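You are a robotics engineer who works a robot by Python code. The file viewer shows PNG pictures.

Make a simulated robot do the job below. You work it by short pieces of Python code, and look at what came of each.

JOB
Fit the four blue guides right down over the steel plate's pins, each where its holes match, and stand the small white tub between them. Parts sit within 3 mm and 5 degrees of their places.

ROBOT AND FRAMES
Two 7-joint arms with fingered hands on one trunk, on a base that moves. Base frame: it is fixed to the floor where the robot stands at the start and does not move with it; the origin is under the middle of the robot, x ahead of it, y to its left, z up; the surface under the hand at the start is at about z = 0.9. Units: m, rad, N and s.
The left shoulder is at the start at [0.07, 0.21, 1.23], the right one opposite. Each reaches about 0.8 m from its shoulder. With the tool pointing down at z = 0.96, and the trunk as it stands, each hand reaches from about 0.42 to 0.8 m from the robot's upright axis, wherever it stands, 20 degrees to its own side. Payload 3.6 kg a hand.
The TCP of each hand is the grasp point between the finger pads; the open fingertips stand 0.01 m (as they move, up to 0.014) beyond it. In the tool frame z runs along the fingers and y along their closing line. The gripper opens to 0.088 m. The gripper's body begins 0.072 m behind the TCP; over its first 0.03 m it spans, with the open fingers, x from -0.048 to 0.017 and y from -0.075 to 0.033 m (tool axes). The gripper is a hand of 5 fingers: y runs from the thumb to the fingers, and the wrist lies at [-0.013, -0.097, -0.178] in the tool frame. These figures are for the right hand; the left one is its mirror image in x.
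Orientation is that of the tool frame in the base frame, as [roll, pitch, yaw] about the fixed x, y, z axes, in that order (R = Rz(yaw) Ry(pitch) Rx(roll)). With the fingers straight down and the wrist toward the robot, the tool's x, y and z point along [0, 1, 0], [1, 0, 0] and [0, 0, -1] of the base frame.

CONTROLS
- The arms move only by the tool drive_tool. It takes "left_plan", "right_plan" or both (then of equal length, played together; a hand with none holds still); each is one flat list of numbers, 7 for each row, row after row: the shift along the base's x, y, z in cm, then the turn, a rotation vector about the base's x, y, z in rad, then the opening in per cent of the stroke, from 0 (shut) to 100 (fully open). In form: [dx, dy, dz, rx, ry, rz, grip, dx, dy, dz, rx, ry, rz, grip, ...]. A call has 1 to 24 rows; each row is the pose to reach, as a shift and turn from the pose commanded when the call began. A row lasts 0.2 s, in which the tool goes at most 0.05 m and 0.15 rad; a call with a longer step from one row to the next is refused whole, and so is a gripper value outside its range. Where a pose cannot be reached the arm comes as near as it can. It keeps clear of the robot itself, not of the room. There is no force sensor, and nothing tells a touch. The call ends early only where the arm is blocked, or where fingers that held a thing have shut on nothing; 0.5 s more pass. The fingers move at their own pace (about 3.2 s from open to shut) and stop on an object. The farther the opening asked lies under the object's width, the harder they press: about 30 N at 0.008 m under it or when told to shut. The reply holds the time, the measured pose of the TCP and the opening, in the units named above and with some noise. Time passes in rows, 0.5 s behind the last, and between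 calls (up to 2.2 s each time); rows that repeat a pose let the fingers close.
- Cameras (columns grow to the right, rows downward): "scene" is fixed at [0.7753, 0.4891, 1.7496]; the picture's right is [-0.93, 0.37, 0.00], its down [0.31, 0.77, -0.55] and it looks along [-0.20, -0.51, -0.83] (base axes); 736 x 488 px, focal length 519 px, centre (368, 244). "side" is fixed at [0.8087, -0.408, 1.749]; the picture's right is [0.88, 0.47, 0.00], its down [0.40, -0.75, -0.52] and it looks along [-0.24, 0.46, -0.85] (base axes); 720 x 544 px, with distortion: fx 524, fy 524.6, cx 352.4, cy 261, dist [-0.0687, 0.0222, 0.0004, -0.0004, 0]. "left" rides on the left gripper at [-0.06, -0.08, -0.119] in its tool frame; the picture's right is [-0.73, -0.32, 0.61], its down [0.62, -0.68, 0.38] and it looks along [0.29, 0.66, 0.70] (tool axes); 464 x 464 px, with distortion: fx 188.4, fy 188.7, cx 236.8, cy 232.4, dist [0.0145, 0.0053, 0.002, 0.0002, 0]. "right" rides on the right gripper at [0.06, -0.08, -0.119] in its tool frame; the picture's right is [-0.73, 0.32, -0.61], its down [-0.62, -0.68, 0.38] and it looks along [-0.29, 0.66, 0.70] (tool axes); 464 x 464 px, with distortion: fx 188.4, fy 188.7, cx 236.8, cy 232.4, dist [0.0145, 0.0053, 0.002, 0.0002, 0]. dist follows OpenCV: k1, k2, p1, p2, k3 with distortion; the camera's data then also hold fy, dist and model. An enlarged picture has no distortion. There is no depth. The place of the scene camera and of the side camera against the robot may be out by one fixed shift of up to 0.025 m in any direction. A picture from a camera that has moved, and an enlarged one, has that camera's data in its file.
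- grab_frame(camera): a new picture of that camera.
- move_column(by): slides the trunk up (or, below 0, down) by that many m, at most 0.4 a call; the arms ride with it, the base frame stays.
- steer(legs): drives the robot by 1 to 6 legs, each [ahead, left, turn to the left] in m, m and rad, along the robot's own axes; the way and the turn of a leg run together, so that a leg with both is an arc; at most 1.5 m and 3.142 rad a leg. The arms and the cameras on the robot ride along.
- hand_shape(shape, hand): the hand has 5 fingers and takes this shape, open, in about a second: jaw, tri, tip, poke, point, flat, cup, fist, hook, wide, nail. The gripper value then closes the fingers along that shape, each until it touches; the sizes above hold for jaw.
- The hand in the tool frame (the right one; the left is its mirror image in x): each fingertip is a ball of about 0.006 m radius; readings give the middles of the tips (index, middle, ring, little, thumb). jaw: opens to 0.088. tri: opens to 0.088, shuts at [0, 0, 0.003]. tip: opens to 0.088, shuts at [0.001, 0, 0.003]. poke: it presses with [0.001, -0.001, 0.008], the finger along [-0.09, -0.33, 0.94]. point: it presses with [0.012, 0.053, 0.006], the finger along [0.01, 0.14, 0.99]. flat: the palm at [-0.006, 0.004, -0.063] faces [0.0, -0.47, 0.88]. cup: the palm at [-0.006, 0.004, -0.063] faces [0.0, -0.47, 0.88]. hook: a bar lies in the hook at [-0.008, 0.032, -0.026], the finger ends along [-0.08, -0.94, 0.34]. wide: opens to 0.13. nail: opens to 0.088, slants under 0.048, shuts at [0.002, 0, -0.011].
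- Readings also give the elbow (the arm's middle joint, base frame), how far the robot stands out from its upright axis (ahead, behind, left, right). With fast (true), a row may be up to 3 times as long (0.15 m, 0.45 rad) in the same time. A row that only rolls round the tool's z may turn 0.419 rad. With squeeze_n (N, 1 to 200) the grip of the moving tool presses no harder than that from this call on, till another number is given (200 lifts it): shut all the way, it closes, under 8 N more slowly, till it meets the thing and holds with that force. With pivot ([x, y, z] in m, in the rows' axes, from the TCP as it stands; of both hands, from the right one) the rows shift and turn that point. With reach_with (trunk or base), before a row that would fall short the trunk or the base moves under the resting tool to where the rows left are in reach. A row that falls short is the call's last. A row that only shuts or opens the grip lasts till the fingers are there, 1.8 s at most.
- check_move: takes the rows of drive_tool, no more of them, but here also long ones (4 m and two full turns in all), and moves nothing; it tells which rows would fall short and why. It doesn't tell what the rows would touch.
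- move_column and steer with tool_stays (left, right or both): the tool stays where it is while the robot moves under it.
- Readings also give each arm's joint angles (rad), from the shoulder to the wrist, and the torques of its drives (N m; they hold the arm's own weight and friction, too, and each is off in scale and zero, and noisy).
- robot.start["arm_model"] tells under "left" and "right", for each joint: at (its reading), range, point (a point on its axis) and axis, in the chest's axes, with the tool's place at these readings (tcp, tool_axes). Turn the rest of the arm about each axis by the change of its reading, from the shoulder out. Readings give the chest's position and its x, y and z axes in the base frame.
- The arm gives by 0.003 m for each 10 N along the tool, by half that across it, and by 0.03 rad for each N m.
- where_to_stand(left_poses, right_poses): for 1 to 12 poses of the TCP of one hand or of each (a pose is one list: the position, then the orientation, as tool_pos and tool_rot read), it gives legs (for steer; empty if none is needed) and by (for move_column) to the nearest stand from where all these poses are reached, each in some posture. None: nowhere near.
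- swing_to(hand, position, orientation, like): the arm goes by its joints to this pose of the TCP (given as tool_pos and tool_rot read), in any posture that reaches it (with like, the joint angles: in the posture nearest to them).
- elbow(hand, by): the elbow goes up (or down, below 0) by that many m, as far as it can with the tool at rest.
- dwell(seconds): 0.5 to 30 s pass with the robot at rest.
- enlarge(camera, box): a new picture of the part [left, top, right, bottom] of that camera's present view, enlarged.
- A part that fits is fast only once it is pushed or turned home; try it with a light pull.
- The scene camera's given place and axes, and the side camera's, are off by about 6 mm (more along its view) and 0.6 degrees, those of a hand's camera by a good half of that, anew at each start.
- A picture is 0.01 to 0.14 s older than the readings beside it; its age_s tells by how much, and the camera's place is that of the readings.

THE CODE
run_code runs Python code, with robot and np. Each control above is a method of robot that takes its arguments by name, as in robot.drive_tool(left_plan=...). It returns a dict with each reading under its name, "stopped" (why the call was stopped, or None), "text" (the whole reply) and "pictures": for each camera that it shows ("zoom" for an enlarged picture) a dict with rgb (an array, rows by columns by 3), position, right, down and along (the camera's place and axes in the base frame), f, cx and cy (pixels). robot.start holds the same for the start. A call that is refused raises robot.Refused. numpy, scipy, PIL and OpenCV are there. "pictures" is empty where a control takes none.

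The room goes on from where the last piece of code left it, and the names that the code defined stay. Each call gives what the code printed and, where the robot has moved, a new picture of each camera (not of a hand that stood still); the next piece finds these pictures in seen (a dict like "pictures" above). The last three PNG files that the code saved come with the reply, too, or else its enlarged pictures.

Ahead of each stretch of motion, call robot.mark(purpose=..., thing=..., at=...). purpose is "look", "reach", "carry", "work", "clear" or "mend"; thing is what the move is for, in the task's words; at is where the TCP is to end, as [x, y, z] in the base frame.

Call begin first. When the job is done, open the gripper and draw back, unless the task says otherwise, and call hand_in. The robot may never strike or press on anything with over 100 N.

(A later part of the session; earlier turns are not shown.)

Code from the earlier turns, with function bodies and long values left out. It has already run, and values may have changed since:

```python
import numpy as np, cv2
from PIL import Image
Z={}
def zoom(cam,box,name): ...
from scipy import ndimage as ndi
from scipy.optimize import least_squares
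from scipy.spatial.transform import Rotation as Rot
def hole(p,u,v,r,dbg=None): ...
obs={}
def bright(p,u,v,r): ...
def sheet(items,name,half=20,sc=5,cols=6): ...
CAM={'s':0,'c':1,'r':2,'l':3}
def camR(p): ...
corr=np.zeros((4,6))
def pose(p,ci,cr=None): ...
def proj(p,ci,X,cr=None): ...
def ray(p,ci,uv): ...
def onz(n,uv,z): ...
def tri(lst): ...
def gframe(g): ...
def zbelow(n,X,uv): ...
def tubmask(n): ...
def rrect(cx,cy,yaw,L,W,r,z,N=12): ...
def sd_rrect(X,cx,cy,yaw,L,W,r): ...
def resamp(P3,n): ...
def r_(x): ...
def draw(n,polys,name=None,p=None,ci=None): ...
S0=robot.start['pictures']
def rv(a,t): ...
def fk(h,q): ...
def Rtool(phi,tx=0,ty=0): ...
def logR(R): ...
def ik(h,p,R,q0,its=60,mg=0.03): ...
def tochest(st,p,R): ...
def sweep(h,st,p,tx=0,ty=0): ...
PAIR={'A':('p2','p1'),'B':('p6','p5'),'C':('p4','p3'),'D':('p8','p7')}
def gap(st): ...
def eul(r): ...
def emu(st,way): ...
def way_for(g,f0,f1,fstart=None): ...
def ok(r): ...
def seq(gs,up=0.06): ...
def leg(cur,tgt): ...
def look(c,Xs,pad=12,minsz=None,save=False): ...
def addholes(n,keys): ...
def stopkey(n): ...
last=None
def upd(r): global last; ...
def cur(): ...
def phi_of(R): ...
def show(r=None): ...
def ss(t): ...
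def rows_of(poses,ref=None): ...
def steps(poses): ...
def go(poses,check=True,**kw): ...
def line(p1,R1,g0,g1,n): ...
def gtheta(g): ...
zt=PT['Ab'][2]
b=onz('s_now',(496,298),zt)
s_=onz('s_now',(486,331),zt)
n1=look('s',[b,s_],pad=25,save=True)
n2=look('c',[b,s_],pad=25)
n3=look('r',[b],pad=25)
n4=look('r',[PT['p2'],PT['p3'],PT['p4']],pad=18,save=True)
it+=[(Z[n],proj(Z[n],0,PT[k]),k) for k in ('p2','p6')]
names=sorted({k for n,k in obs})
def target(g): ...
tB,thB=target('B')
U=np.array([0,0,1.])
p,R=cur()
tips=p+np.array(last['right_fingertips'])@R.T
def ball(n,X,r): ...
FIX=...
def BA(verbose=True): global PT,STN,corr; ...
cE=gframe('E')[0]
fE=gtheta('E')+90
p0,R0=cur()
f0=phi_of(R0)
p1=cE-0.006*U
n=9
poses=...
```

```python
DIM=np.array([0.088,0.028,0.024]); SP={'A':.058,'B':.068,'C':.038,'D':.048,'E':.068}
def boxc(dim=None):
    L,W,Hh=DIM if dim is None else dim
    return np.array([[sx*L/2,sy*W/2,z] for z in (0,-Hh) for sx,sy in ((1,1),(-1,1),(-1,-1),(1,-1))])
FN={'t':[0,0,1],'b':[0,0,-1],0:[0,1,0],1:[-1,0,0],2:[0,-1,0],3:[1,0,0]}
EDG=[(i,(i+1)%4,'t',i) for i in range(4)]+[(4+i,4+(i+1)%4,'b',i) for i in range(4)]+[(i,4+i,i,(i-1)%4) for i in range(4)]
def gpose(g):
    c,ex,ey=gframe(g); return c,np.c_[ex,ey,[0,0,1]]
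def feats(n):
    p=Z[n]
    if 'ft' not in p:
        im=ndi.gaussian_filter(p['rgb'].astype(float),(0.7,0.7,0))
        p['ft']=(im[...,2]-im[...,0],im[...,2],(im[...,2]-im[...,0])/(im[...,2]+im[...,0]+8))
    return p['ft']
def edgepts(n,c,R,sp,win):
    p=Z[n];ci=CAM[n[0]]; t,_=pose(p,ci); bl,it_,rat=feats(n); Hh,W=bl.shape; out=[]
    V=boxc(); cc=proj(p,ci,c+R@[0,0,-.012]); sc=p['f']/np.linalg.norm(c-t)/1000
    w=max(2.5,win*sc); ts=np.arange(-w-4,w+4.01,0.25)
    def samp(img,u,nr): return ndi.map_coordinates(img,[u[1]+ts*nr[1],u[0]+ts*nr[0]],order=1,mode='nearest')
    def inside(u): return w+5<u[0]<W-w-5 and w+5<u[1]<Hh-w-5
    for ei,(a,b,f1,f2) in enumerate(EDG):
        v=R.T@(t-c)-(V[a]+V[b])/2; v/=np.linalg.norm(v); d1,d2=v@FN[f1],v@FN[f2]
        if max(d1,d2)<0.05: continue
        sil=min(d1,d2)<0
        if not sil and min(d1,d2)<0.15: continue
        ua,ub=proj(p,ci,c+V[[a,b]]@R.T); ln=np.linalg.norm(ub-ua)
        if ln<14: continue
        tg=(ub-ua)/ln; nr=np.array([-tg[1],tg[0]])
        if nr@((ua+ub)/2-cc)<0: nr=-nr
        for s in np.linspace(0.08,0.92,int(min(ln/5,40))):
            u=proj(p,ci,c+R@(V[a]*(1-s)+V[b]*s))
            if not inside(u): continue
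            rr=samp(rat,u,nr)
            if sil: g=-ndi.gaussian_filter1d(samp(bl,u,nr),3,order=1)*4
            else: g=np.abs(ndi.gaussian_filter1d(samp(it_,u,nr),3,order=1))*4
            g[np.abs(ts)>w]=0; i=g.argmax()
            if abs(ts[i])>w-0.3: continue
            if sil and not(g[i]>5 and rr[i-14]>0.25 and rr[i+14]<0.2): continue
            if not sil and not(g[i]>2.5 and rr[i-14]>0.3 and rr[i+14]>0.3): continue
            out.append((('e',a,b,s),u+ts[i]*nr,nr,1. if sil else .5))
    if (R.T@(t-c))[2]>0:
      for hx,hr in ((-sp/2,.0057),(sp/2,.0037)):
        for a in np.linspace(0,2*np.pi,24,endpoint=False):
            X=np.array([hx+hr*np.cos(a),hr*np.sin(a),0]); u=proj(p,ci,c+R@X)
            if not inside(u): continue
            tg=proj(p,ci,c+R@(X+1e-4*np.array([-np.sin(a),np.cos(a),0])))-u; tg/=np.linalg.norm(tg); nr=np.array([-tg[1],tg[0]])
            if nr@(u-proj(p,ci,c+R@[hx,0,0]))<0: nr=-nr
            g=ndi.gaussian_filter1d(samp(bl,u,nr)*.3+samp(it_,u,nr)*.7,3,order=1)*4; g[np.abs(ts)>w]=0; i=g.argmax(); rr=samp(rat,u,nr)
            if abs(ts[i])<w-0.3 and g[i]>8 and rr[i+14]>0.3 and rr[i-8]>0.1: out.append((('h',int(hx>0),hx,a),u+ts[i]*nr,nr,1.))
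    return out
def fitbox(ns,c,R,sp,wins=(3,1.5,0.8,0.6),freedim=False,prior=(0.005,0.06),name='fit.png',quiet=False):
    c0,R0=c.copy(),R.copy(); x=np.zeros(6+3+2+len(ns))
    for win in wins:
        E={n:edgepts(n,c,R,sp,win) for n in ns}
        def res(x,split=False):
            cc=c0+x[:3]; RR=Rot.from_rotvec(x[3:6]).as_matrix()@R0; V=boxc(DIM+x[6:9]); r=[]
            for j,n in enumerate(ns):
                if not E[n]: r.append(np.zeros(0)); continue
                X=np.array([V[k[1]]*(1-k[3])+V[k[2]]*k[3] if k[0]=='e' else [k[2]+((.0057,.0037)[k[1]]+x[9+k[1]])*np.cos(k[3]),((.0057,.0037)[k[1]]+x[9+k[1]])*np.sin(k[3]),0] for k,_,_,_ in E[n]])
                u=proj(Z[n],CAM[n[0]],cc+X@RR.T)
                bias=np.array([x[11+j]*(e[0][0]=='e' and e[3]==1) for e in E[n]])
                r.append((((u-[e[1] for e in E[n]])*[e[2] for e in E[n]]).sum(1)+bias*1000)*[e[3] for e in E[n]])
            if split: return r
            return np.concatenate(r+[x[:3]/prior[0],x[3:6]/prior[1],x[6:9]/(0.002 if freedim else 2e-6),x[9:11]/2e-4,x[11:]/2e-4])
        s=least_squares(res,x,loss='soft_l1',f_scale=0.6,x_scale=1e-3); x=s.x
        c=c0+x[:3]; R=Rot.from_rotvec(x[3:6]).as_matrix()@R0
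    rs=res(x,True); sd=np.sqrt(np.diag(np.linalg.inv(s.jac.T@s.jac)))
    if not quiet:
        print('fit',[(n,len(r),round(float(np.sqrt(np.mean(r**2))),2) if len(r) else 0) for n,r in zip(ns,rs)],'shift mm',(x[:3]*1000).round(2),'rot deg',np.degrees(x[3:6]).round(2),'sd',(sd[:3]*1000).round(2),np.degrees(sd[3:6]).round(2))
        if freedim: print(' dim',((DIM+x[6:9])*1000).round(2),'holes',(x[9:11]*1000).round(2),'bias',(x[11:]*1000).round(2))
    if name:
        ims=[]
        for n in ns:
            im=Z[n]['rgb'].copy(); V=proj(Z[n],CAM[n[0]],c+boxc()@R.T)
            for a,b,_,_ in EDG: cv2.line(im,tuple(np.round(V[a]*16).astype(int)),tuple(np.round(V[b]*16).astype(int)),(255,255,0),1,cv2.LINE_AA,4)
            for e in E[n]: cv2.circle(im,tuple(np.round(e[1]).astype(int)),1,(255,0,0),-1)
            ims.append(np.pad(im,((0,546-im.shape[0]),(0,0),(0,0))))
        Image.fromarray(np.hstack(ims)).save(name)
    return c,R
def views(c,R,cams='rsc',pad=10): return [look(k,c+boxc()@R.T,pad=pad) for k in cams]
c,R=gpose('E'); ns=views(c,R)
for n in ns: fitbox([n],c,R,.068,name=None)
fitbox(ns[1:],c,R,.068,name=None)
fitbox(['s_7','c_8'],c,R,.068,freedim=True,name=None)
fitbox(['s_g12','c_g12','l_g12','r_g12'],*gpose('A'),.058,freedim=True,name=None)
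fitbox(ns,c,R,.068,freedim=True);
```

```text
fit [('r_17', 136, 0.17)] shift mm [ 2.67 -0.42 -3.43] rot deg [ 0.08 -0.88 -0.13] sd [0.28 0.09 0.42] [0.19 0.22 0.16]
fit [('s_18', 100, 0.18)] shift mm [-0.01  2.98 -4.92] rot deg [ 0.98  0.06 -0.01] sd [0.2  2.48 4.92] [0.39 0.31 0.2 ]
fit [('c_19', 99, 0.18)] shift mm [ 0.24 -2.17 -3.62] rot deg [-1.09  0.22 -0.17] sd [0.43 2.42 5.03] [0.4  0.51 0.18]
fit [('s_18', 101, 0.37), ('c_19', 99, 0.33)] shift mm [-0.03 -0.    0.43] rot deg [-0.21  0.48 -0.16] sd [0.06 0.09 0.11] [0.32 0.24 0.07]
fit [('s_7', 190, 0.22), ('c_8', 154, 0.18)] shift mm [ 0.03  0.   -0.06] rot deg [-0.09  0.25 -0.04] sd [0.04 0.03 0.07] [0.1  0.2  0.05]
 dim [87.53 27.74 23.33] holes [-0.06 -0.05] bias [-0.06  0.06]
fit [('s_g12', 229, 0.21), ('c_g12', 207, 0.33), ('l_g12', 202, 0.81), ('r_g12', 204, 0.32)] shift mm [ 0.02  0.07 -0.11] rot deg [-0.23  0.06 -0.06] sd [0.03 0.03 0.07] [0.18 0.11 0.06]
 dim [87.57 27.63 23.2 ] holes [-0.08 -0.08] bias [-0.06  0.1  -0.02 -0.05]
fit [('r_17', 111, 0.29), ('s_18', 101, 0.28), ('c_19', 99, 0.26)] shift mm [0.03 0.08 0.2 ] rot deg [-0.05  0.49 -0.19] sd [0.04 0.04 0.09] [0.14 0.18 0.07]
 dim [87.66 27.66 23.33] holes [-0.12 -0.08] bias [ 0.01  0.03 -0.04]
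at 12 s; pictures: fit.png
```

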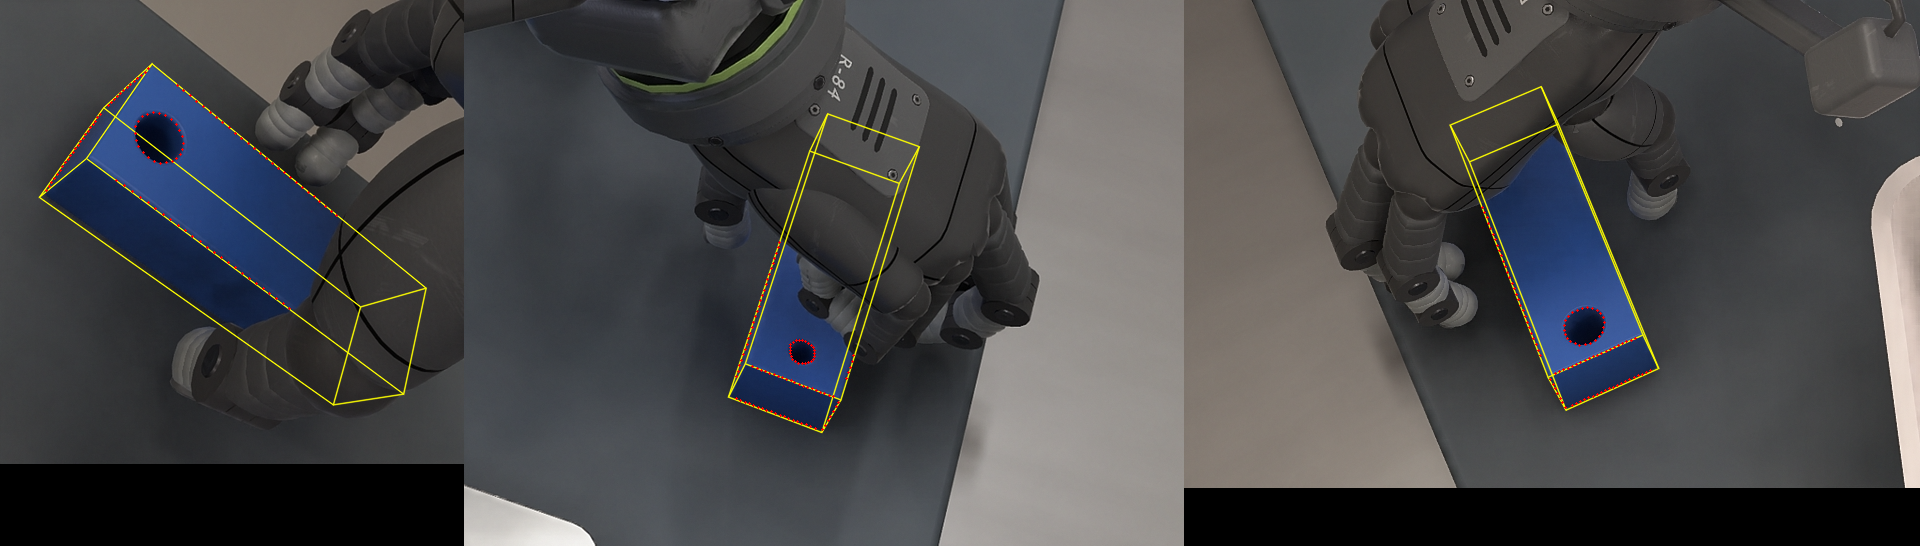

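```python
import inspect
DIM=np.array([0.0876,0.0277,0.02335])
addholes('r_17',['Eb']); s=BA(False)
def edgepts(n,c,R,sp,win):
    p=Z[n];ci=CAM[n[0]]; t,_=pose(p,ci); bl,it_,rat=feats(n); Hh,W=bl.shape; out=[]
    V=boxc(); cc=proj(p,ci,c+R@[0,0,-.012]); sc=p['f']/np.linalg.norm(c-t)/1000
    w=max(2.5,win*sc); ts=np.arange(-w-4,w+4.01,0.25)
    def samp(img,u,nr): return ndi.map_coordinates(img,[u[1]+ts*nr[1],u[0]+ts*nr[0]],order=1,mode='nearest')
    def inside(u): return w+5<u[0]<W-w-5 and w+5<u[1]<Hh-w-5
    for ei,(a,b,f1,f2) in enumerate(EDG):
        v=R.T@(t-c)-(V[a]+V[b])/2; v/=np.linalg.norm(v); d1,d2=v@FN[f1],v@FN[f2]
        if max(d1,d2)<0.05: continue
        sil=min(d1,d2)<0
        if not sil and min(d1,d2)<0.15: continue
        ua,ub=proj(p,ci,c+V[[a,b]]@R.T); ln=np.linalg.norm(ub-ua)
        if ln<14: continue
        tg=(ub-ua)/ln; nr=np.array([-tg[1],tg[0]])
        if nr@((ua+ub)/2-cc)<0: nr=-nr
        for s in np.linspace(0.08,0.92,int(min(ln/5,40))):
            u=proj(p,ci,c+R@(V[a]*(1-s)+V[b]*s))
            if not inside(u): continue
            rr=samp(rat,u,nr)
            if sil: g=-ndi.gaussian_filter1d(samp(bl,u,nr),3,order=1)*4
            else: g=np.abs(ndi.gaussian_filter1d(samp(it_,u,nr),3,order=1))*4
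            g[np.abs(ts)>w]=0; i=g.argmax()
            if abs(ts[i])>w-0.3: continue
            if sil and not(g[i]>2.5 and rr[i-14]>0.22 and rr[i+14]<0.2): continue
            if not sil and not(g[i]>2.5 and rr[i-14]>0.3 and rr[i+14]>0.3): continue
            out.append((('e',a,b,s),u+ts[i]*nr,nr,1. if sil else .5))
    if (R.T@(t-c))[2]>0:
      for hx,hr in ((-sp/2,.00562),(sp/2,.00363)):
        for a in np.linspace(0,2*np.pi,24,endpoint=False):
            X=np.array([hx+hr*np.cos(a),hr*np.sin(a),0]); u=proj(p,ci,c+R@X)
            if not inside(u): continue
            tg=proj(p,ci,c+R@(X+1e-4*np.array([-np.sin(a),np.cos(a),0])))-u; tg/=np.linalg.norm(tg); nr=np.array([-tg[1],tg[0]])
            if nr@(u-proj(p,ci,c+R@[hx,0,0]))<0: nr=-nr
            g=ndi.gaussian_filter1d(samp(bl,u,nr)*.3+samp(it_,u,nr)*.7,3,order=1)*4; g[np.abs(ts)>w]=0; i=g.argmax(); rr=samp(rat,u,nr)
            if abs(ts[i])<w-0.3 and g[i]>6 and rr[i+14]>0.3 and rr[i-8]>0.1: out.append((('h',int(hx>0),hx,a),u+ts[i]*nr,nr,1.))
    return out
robot.mark(purpose='reach',thing='blue guide (68 mm hole spacing)',at=[float(x) for x in cur()[0]])
r=upd(robot.drive_tool(right_plan=[0,0,0,0,0,0,0],squeeze_n=25)); show()
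c,R=gpose('E'); c,R=fitbox(views(c,R),c,R,.068)
def inhand(c,R):
    p,Rt=cur(); h=(Rt.T@(c-p),Rt.T@R); print('in hand mm',(h[0]*1000).round(1),'x-axis',h[1][:,0].round(3),'z-axis',h[1][:,2].round(3)); return h
HG=inhand(c,R)
```

```text
r_17 Eb [-0.6 -1.5] [43.5 54.1] 50.7
rms px 0.19694443395536457 max 0.7160337294359351 sd z,x,y [0.001  0.0007 0.0006] fix [-0.1 -0.6  0.4 -0.7 -0.8 -0.3  0.1 -0.6 -0.2  0.4]
moved p1 [ 0.0001 -0.     -0.0001] z guide top 0.9317 pin top 0.9401
t 14.1 stopped None pos [0.8226 0.0439 0.9262] phi 5.05 z-axis [-3.e-04 -3.e-03 -1.e+00] w 0.0187
 q [1.199, 0.164, -1.836, 0.951, 0.714, -0.813, 1.354] tau [16.42, -0.39, 5.04, -0.77, -0.35, 0.35, 0.07] elbow [0.5615, -0.1802, 1.2442] chest [0.1849, 0.0009, 1.3606]
 tips [[0.0083, 0.0154, 0.0037], [-0.0046, 0.0162, 0.0032], [-0.0204, -0.0062, -0.0505], [-0.03, -0.0056, -0.056], [0.0, -0.0191, 0.002]]
fit [('r_20', 145, 0.46), ('s_21', 95, 0.41), ('c_22', 136, 0.39)] shift mm [-1.69  0.54  0.52] rot deg [ 0.57 -0.05  2.75] sd [0.03 0.03 0.07] [0.12 0.18 0.06]
in hand mm [-0.8 -0.7 -6.1] x-axis [-0.999  0.046  0.013] z-axis [-0.013 -0.002 -1.   ]
at 14 s; pictures: scene, right, side, fit.png
```

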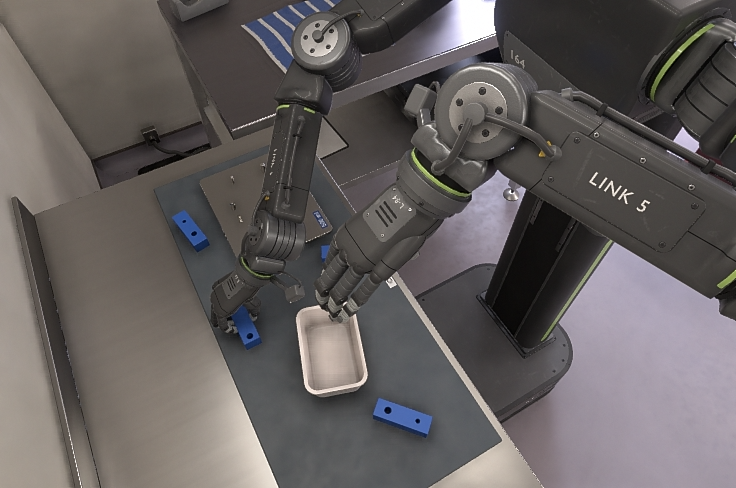

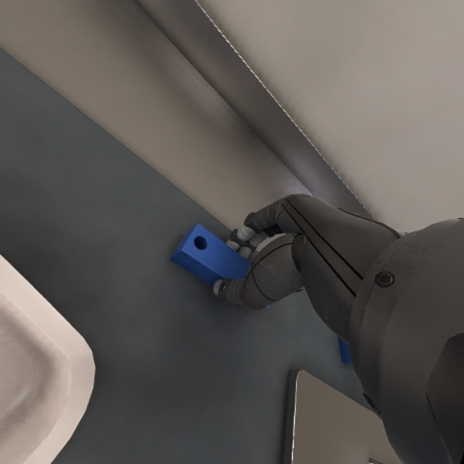

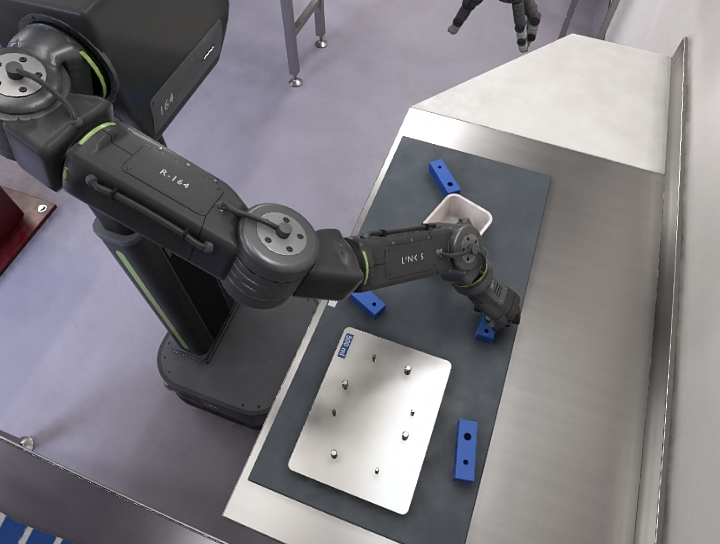

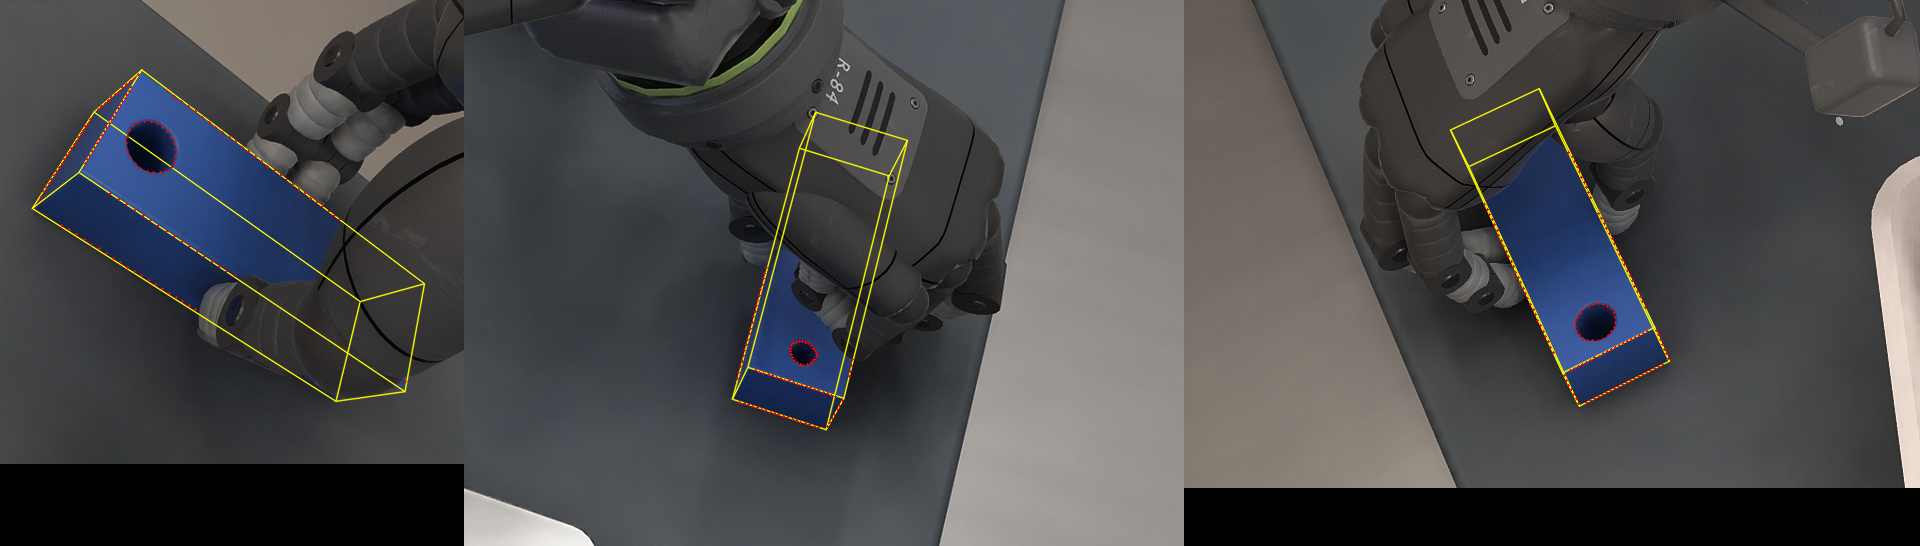

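```python
def tool_for(c,R,h):
    Rt=R@h[1].T; return c-Rt@h[0],Rt
def gtarget(g,gapz):
    t,th=target(g); return t+U*(0.024+gapz),rv(U,np.radians(th))
def arc(p1,R1,dphi,zc,n,g0=0,g1=0,a=2,b=2,lift=4,drop=4):
    p0,R0=cur(); Rz=rv(U,np.radians(dphi)); w=logR(R1@(Rz@R0).T); out=[]
    def tr(t,e=0.25):
        t=np.clip(t,0,1); v=1/(1-e)
        return v*t*t/(2*e) if t<e else (1-v*(1-t)**2/(2*e) if t>1-e else v*(t-e/2))
    for i in range(1,n+1):
        s=tr((i-a)/(n-a-b))
        z=p0[2]+(zc-p0[2])*ss(i/lift)+(p1[2]-zc)*ss((i-(n-drop))/drop)
        out.append((np.r_[(p0+(p1-p0)*s)[:2],z],Rot.from_rotvec(w*s).as_matrix()@rv(U,np.radians(dphi)*s)@R0,g0+(g1-g0)*s))
    return out
ct,Rt_=gtarget('B',0.008); p1,R1=tool_for(ct,Rt_,HG)
poses=arc(p1,R1,90,1.00,19,b=1)
robot.mark(purpose='carry',thing='blue guide (68 mm hole spacing)',at=[float(p1[0]),float(p1[1]),float(p1[2]-0.030)])
print(steps(poses),p1,phi_of(R1)); go(poses)
def meas(g,cams='rsc',**kw):
    p,Rt=cur(); c,R=p+Rt@HG[0],Rt@HG[1]
    global NS
    NS=views(c,R,cams,pad=14); c,R=fitbox(NS,c,R,SP[g],**kw); report(g,c,R); return c,R
def report(g,c,R):
    a,b=PAIR[g]
    print('hole bottoms minus pin tops mm: big',((c+R@[-SP[g]/2,0,-.024]-PT[a])*1000).round(2),'small',((c+R@[SP[g]/2,0,-.024]-PT[b])*1000).round(2),'rot err',np.degrees(logR(R@gtarget(g,0)[1].T)).round(2))
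c,R=meas('B'); HG=inhand(c,R)
```

```text
[0.028 0.13 ] [ 0.72920748 -0.27881282  0.96601216] 94.61722838337053
t 19.0 stopped None pos [ 0.7296 -0.2794  0.9667] phi 94.50 z-axis [ 0.0053 -0.0032 -1.    ] w 0.0179
 q [1.154, 0.986, -1.634, 1.091, 2.278, -1.087, -1.742] tau [12.53, 4.03, 5.62, -1.25, 0.37, 0.07, 0.14] elbow [0.4866, -0.4136, 1.2796] chest [0.184, -0.0007, 1.3608]
 tips [[0.0083, 0.0154, 0.0037], [-0.0045, 0.0147, 0.0032], [-0.0202, -0.0029, -0.0548], [-0.0315, -0.0033, -0.0588], [0.0035, -0.0195, 0.0018]]
["right joints allow a turn about the tool's z of: [0.873, -0.524]"]
 err mm [ 0.4 -0.6  0.7] deg [-0.12  0.44 -0.12]
fit [('r_23', 124, 0.26), ('s_24', 29, 0.58), ('c_25', 136, 0.34)] shift mm [-2.89 -1.08  0.71] rot deg [ 0.4   0.72 -4.63] sd [0.04 0.05 0.05] [0.22 0.1  0.08]
hole bottoms minus pin tops mm: big [-3.19  1.28 10.08] small [-2.67 -4.31  8.72] rot err [ 0.29  1.17 -4.74]
in hand mm [ 2.2 -1.5 -6.8] x-axis [-0.999 -0.034  0.025] z-axis [-0.025 -0.011 -1.   ]
at 19 s; pictures: scene, right, side, fit.png
```

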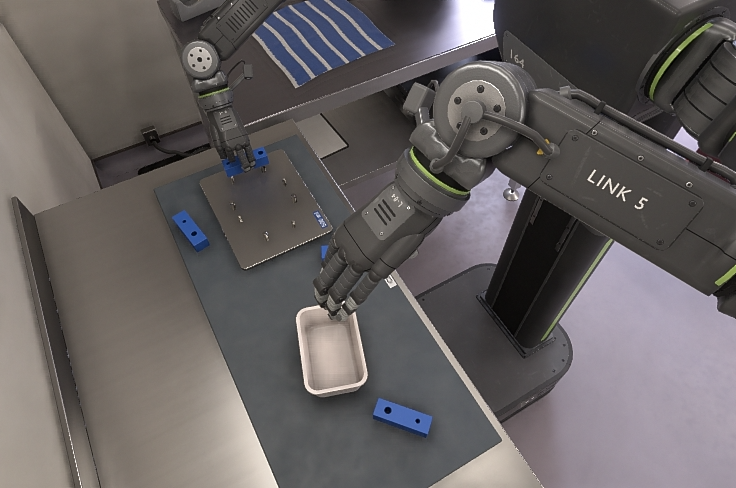

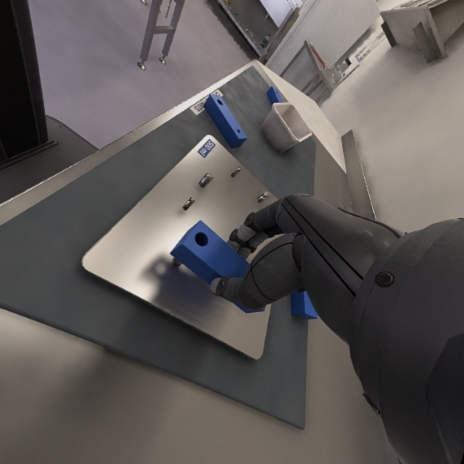

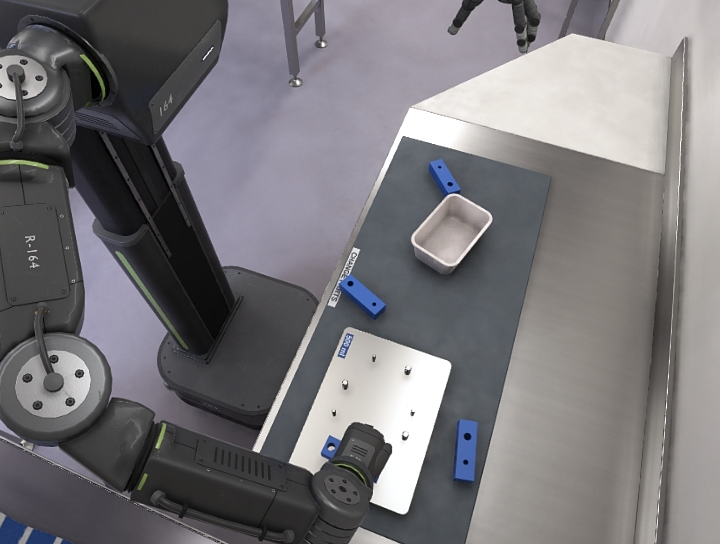

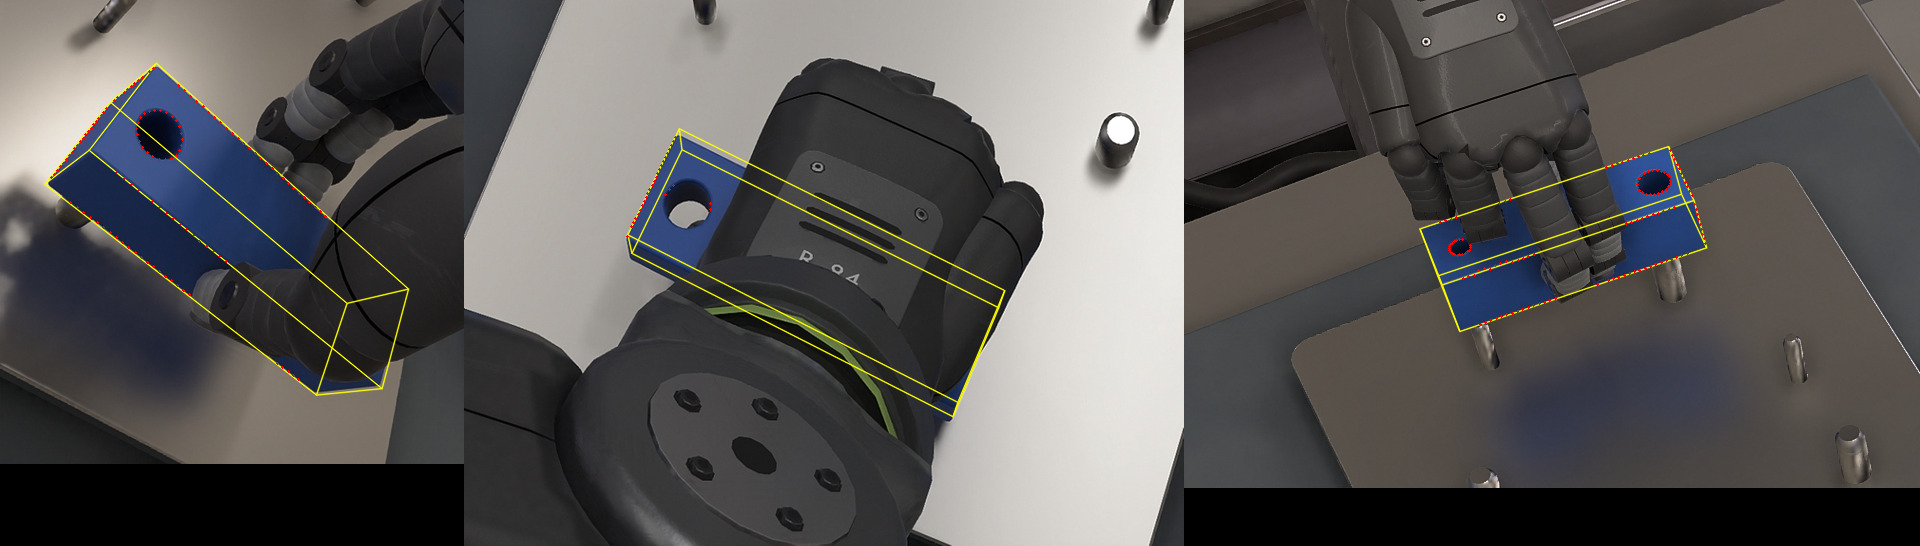

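```python
def pinsheet(keys,half=30,sc=5):
    it=[];m={}
    for k in keys:
        n=look('r',[PT[k]]); m[k]=n; p=Z[n]; uv=proj(p,2,PT[k])
        M=np.array([[sc,0,-(uv[0]-half)*sc],[0,sc,-(uv[1]-half)*sc]],float)
        t=cv2.warpAffine(p['rgb'],M,(2*half*sc,2*half*sc),flags=cv2.INTER_CUBIC).astype(float)
        t=np.clip((t-t.min())/(np.percentile(t,98)-t.min())*230,0,255).astype(np.uint8).copy()
        a=np.linspace(0,2*np.pi,24,endpoint=False); rr=0.0035 if int(k[1])%2==0 else 0.0019
        q=(proj(p,2,PT[k]+rr*np.c_[np.cos(a),np.sin(a),0*a])-uv+half)*sc
        for u in q: cv2.circle(t,tuple(np.round(u).astype(int)),1,(255,0,0),-1)
        cv2.drawMarker(t,(half*sc,half*sc),(255,0,0),cv2.MARKER_CROSS,10,1)
        cv2.putText(t,k,(2,12),cv2.FONT_HERSHEY_SIMPLEX,0.4,(255,255,0),1); it.append(t)
    Image.fromarray(np.hstack(it)).save('pins.png'); return m
c2,R2=fitbox(NS[1:],c,R,.068); report('B',c2,R2)
PM=pinsheet(['p7','p8','p1','p2'])
```

```text
fit [('s_24', 62, 0.51), ('c_25', 135, 0.33)] shift mm [-0.12 -1.11 -1.16] rot deg [-0.46  0.01 -0.07] sd [0.05 0.2  0.2 ] [0.32 0.35 0.32]
hole bottoms minus pin tops mm: big [-3.32  0.03  8.93] small [-2.79 -5.66  7.55] rot err [-0.17  1.16 -4.81]
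at 19 s; pictures: fit.png, pins.png
```

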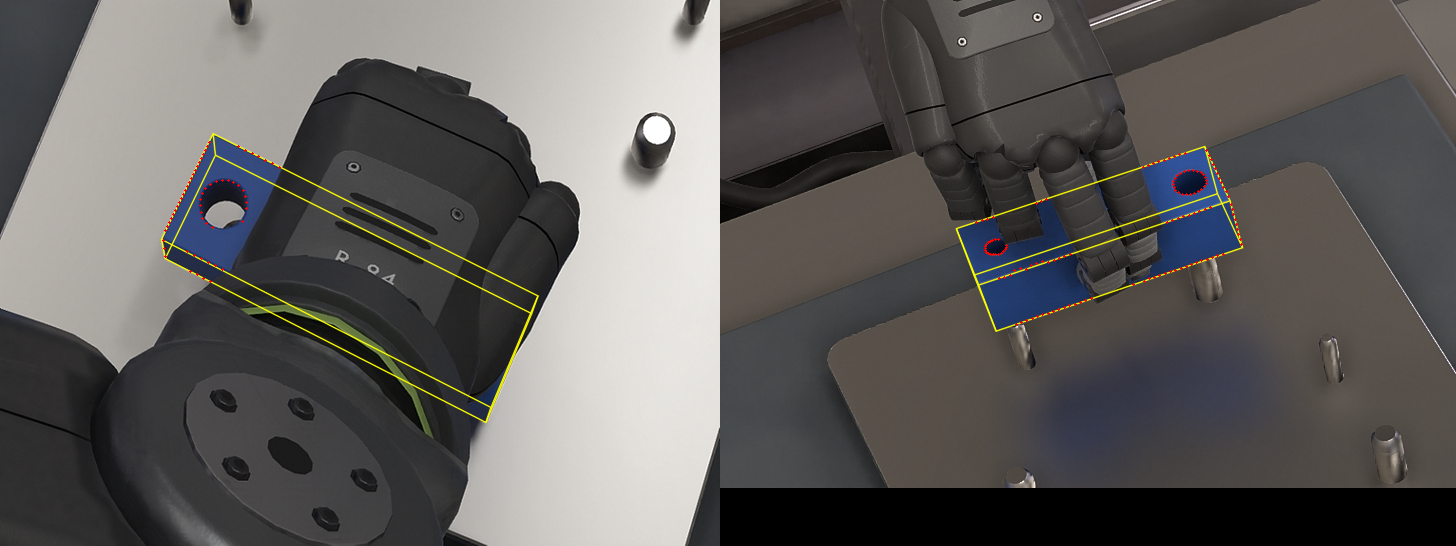

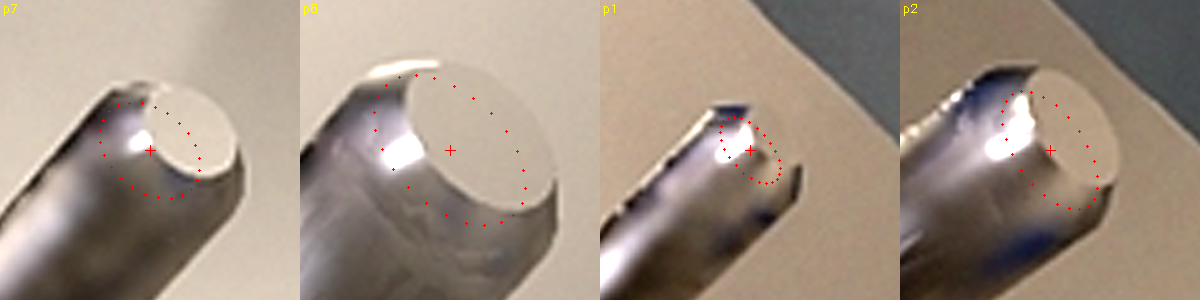

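```python
def addpins(PM,offs):
    for k,o in offs.items(): obs[(PM[k],k)]=proj(Z[PM[k]],2,PT[k])+np.array(o)/5
addpins(PM,{'p7':(42,-20),'p8':(31,-14),'p1':(23,-13),'p2':(23,-22)})
s=BA()
def pose(p,ci,cr=None):
    if cr is None: x=corr[ci]+STN.get(('scrl'[ci],)+tuple(p['position']),0)
    else: x=cr[ci]
    if 'R_' not in p: p['R_']=camR(p)
    R=p['R_']; return p['position']+R@x[:3], R@Rot.from_rotvec(x[3:]).as_matrix()
c2,R2=fitbox(NS[1:],c,R,.068,name=None); report('B',c2,R2)
c,R=fitbox(NS,c2,R2,.068); report('B',c,R); HG=inhand(c,R)
```

```text
rms px 0.20692445368391524 max 0.6959217947289744 sd z,x,y [0.0008 0.0004 0.0004] fix [-0.6 -0.6 -0.  -0.7 -0.5  0.3  0.3 -0.1  0.   0.6]
moved p1 [-0.0004  0.0009  0.001 ] z guide top 0.9328 pin top 0.9411
[[-0.0083  0.0034  0.0088  0.0025 -0.0063  0.0015]
 [ 0.0094 -0.0046  0.013   0.0034 -0.0005  0.0054]
 [ 0.0015 -0.0008 -0.0064  0.0008  0.0015  0.006 ]
 [-0.0013 -0.0006  0.0038 -0.0026 -0.0011  0.0023]]
[[ 0.02 -0.08 -0.12  0.15  0.66 -0.05]
 [-0.04  0.07  0.14 -0.31 -0.73  0.19]
 [ 0.22 -0.09 -0.02  0.6   0.64 -0.45]
 [-0.18  0.32  0.09 -0.49 -0.41 -0.29]
 [ 0.08 -0.49 -0.06  0.86  0.46  0.33]
 [-0.13  0.05 -0.04 -0.59 -0.64  0.85]
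 [ 0.05  0.14  0.   -0.23  0.08 -0.04]]
fit [('s_24', 62, 0.53), ('c_25', 134, 0.31)] shift mm [-0.54  0.07 -0.12] rot deg [-0.49 -0.08  0.04] sd [0.05 0.2  0.2 ] [0.32 0.34 0.32]
hole bottoms minus pin tops mm: big [-3.29  0.01  8.9 ] small [-2.69 -5.55  7.61] rot err [-0.19  1.07 -4.72]
fit [('r_23', 140, 0.38), ('s_24', 56, 0.57), ('c_25', 134, 0.29)] shift mm [-0.08 -0.09 -0.12] rot deg [ 0.32  0.19 -0.03] sd [0.04 0.05 0.05] [0.21 0.09 0.07]
hole bottoms minus pin tops mm: big [-3.46  0.07  8.89] small [-2.86 -5.51  7.39] rot err [ 0.12  1.28 -4.74]
in hand mm [ 2.8 -1.5 -6.6] x-axis [-0.999 -0.034  0.027] z-axis [-0.027 -0.008 -1.   ]
at 19 s; pictures: fit.png
```

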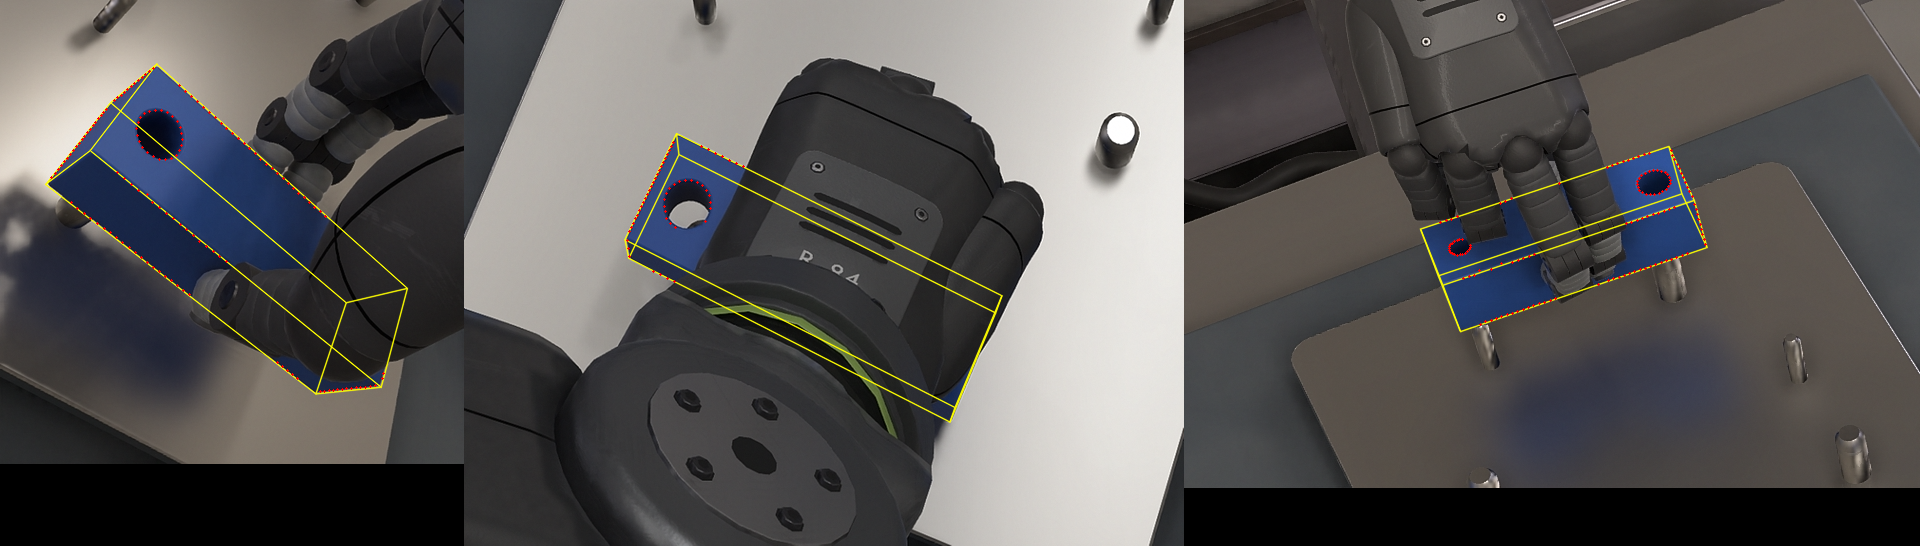

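```python
p1,R1=tool_for(*gtarget('B',0.002),HG)
poses=line(p1,R1,0,0,3); print(steps(poses)); go(poses)
c,R=meas('B'); HG=inhand(c,R)
c2,R2=fitbox(NS[1:],c,R,.068,name=None); report('B',c2,R2)
```

```text
[0.003 0.041]
t 20.0 stopped None pos [ 0.7324 -0.2761  0.9615] phi 99.30 z-axis [ 0.0348 -0.002  -0.9994] w 0.0181
 q [1.141, 0.951, -1.621, 1.047, 2.267, -1.121, -1.829] tau [13.04, 3.84, 5.68, -1.09, 0.33, 0.03, 0.04] elbow [0.4929, -0.405, 1.2768] chest [0.1842, -0.0005, 1.3608]
 tips [[0.0068, 0.016, 0.0028], [-0.007, 0.0155, 0.0026], [-0.0202, -0.0029, -0.0548], [-0.0315, -0.0033, -0.0588], [0.001, -0.0192, 0.0017]]
["right joints allow a turn about the tool's z of: [0.873, -0.524]"]
 err mm [0.2 0.3 0.9] deg [ 0.11 -0.39  0.07]
fit [('r_30', 116, 0.34), ('s_31', 26, 0.48), ('c_32', 147, 0.31)] shift mm [ 1.59 -0.36 -1.64] rot deg [-0.37 -0.59 -0.13] sd [0.04 0.05 0.05] [0.24 0.11 0.09]
hole bottoms minus pin tops mm: big [ 2.07 -0.16  0.66] small [ 2.2  -0.21  1.78] rot err [-0.26 -0.99 -0.05]
in hand mm [ 1.3 -2.1 -4.9] x-axis [-0.999 -0.036  0.018] z-axis [-0.018 -0.    -1.   ]
fit [('s_31', 60, 0.35), ('c_32', 148, 0.27)] shift mm [0.14 1.35 1.36] rot deg [-0.37 -0.19  0.1 ] sd [0.05 0.16 0.17] [0.31 0.28 0.26]
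hole bottoms minus pin tops mm: big [2.29 0.97 1.94] small [2.41 1.05 3.23] rot err [-0.63 -1.18  0.05]
at 20 s; pictures: scene, right, side, fit.png
```

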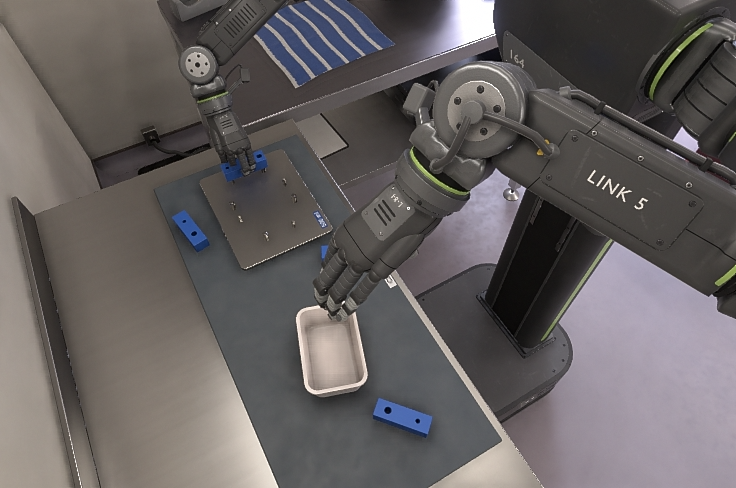

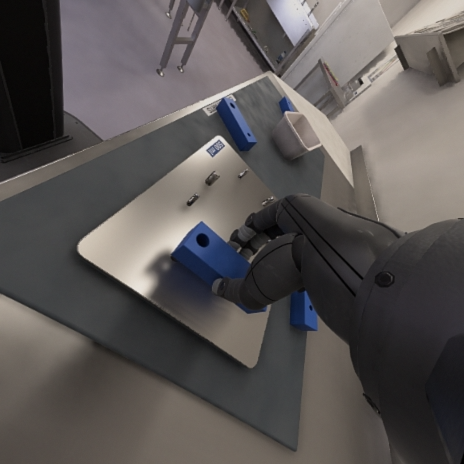

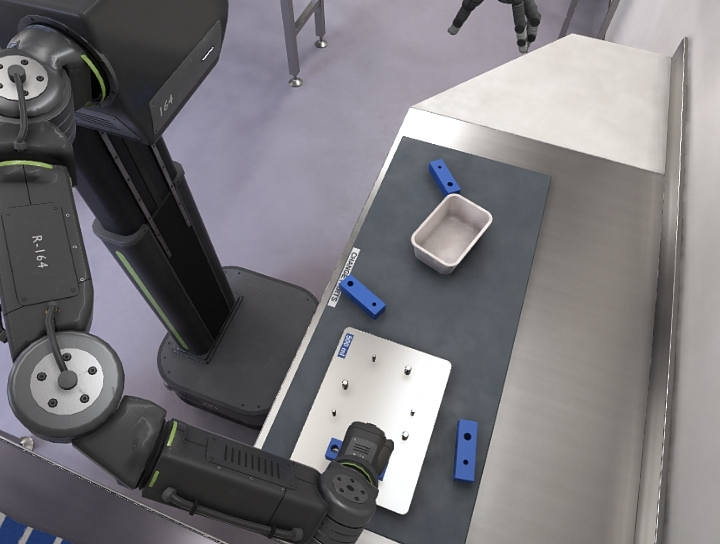

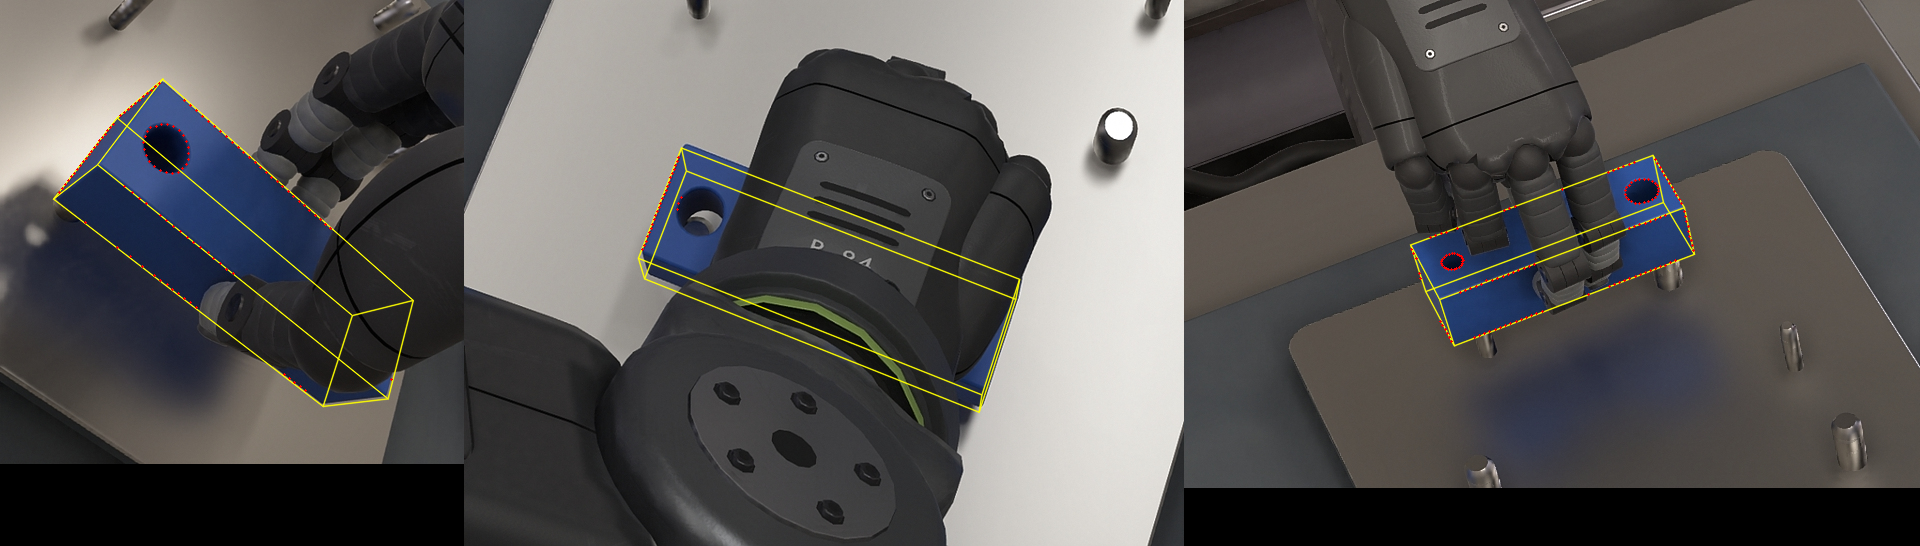

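```python
cm=c*0.2+c2*0.8; HG=inhand(cm,R)
pa,R1=tool_for(*gtarget('B',0.0015),HG); pb,_=tool_for(*gtarget('B',-0.005),HG)
poses=[(pa,R1,0)]+[(pa+(pb-pa)*s,R1,0) for s in (0.15,0.55,1)]
print(steps(poses)); go(poses)
c,R=meas('B',name=None)
c2,R2=fitbox(NS[1:],c,R,.068); report('B',c2,R2); inhand(c2,R2);
```

```text
in hand mm [ 1.  -1.  -5.9] x-axis [-0.999 -0.036  0.018] z-axis [-0.018 -0.    -1.   ]
[0.003 0.018]
t 21.2 stopped None pos [ 0.7303 -0.2767  0.9542] phi 99.43 z-axis [ 0.0163  0.0053 -0.9999] w 0.0181
 q [1.122, 0.929, -1.613, 1.002, 2.281, -1.141, -1.852] tau [13.09, 3.95, 5.28, -1.3, 0.42, 0.05, 0.07] elbow [0.4911, -0.3971, 1.2713] chest [0.1843, -0.0006, 1.3608]
 tips [[0.0068, 0.016, 0.0028], [-0.007, 0.0155, 0.0026], [-0.0202, -0.0029, -0.0548], [-0.0315, -0.0033, -0.0588], [0.001, -0.0192, 0.0017]]
["right joints allow a turn about the tool's z of: [0.873, -0.349]"]
 err mm [-0.2  0.4  0. ] deg [0.16 0.07 0.07]
fit [('r_33', 121, 0.45), ('s_34', 62, 0.62), ('c_35', 142, 0.28)] shift mm [ 0.55 -0.35 -0.47] rot deg [-0.23  0.07 -0.01] sd [0.03 0.05 0.05] [0.26 0.1  0.07]
hole bottoms minus pin tops mm: big [ 0.28 -0.07 -5.37] small [ 0.4   0.02 -5.54] rot err [-0.08  0.13  0.06]
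fit [('s_34', 63, 0.4), ('c_35', 143, 0.25)] shift mm [-0.02  0.29  0.32] rot deg [-0.27 -0.23  0.19] sd [0.05 0.17 0.18] [0.32 0.3  0.28]
hole bottoms minus pin tops mm: big [ 0.37 -0.   -5.17] small [ 0.46  0.3  -5.11] rot err [-0.34 -0.1   0.24]
in hand mm [ 0.5 -1.2 -5.8] x-axis [-0.999 -0.033  0.016] z-axis [-0.016  0.009 -1.   ]
at 21 s; pictures: scene, right, side, fit.png
```

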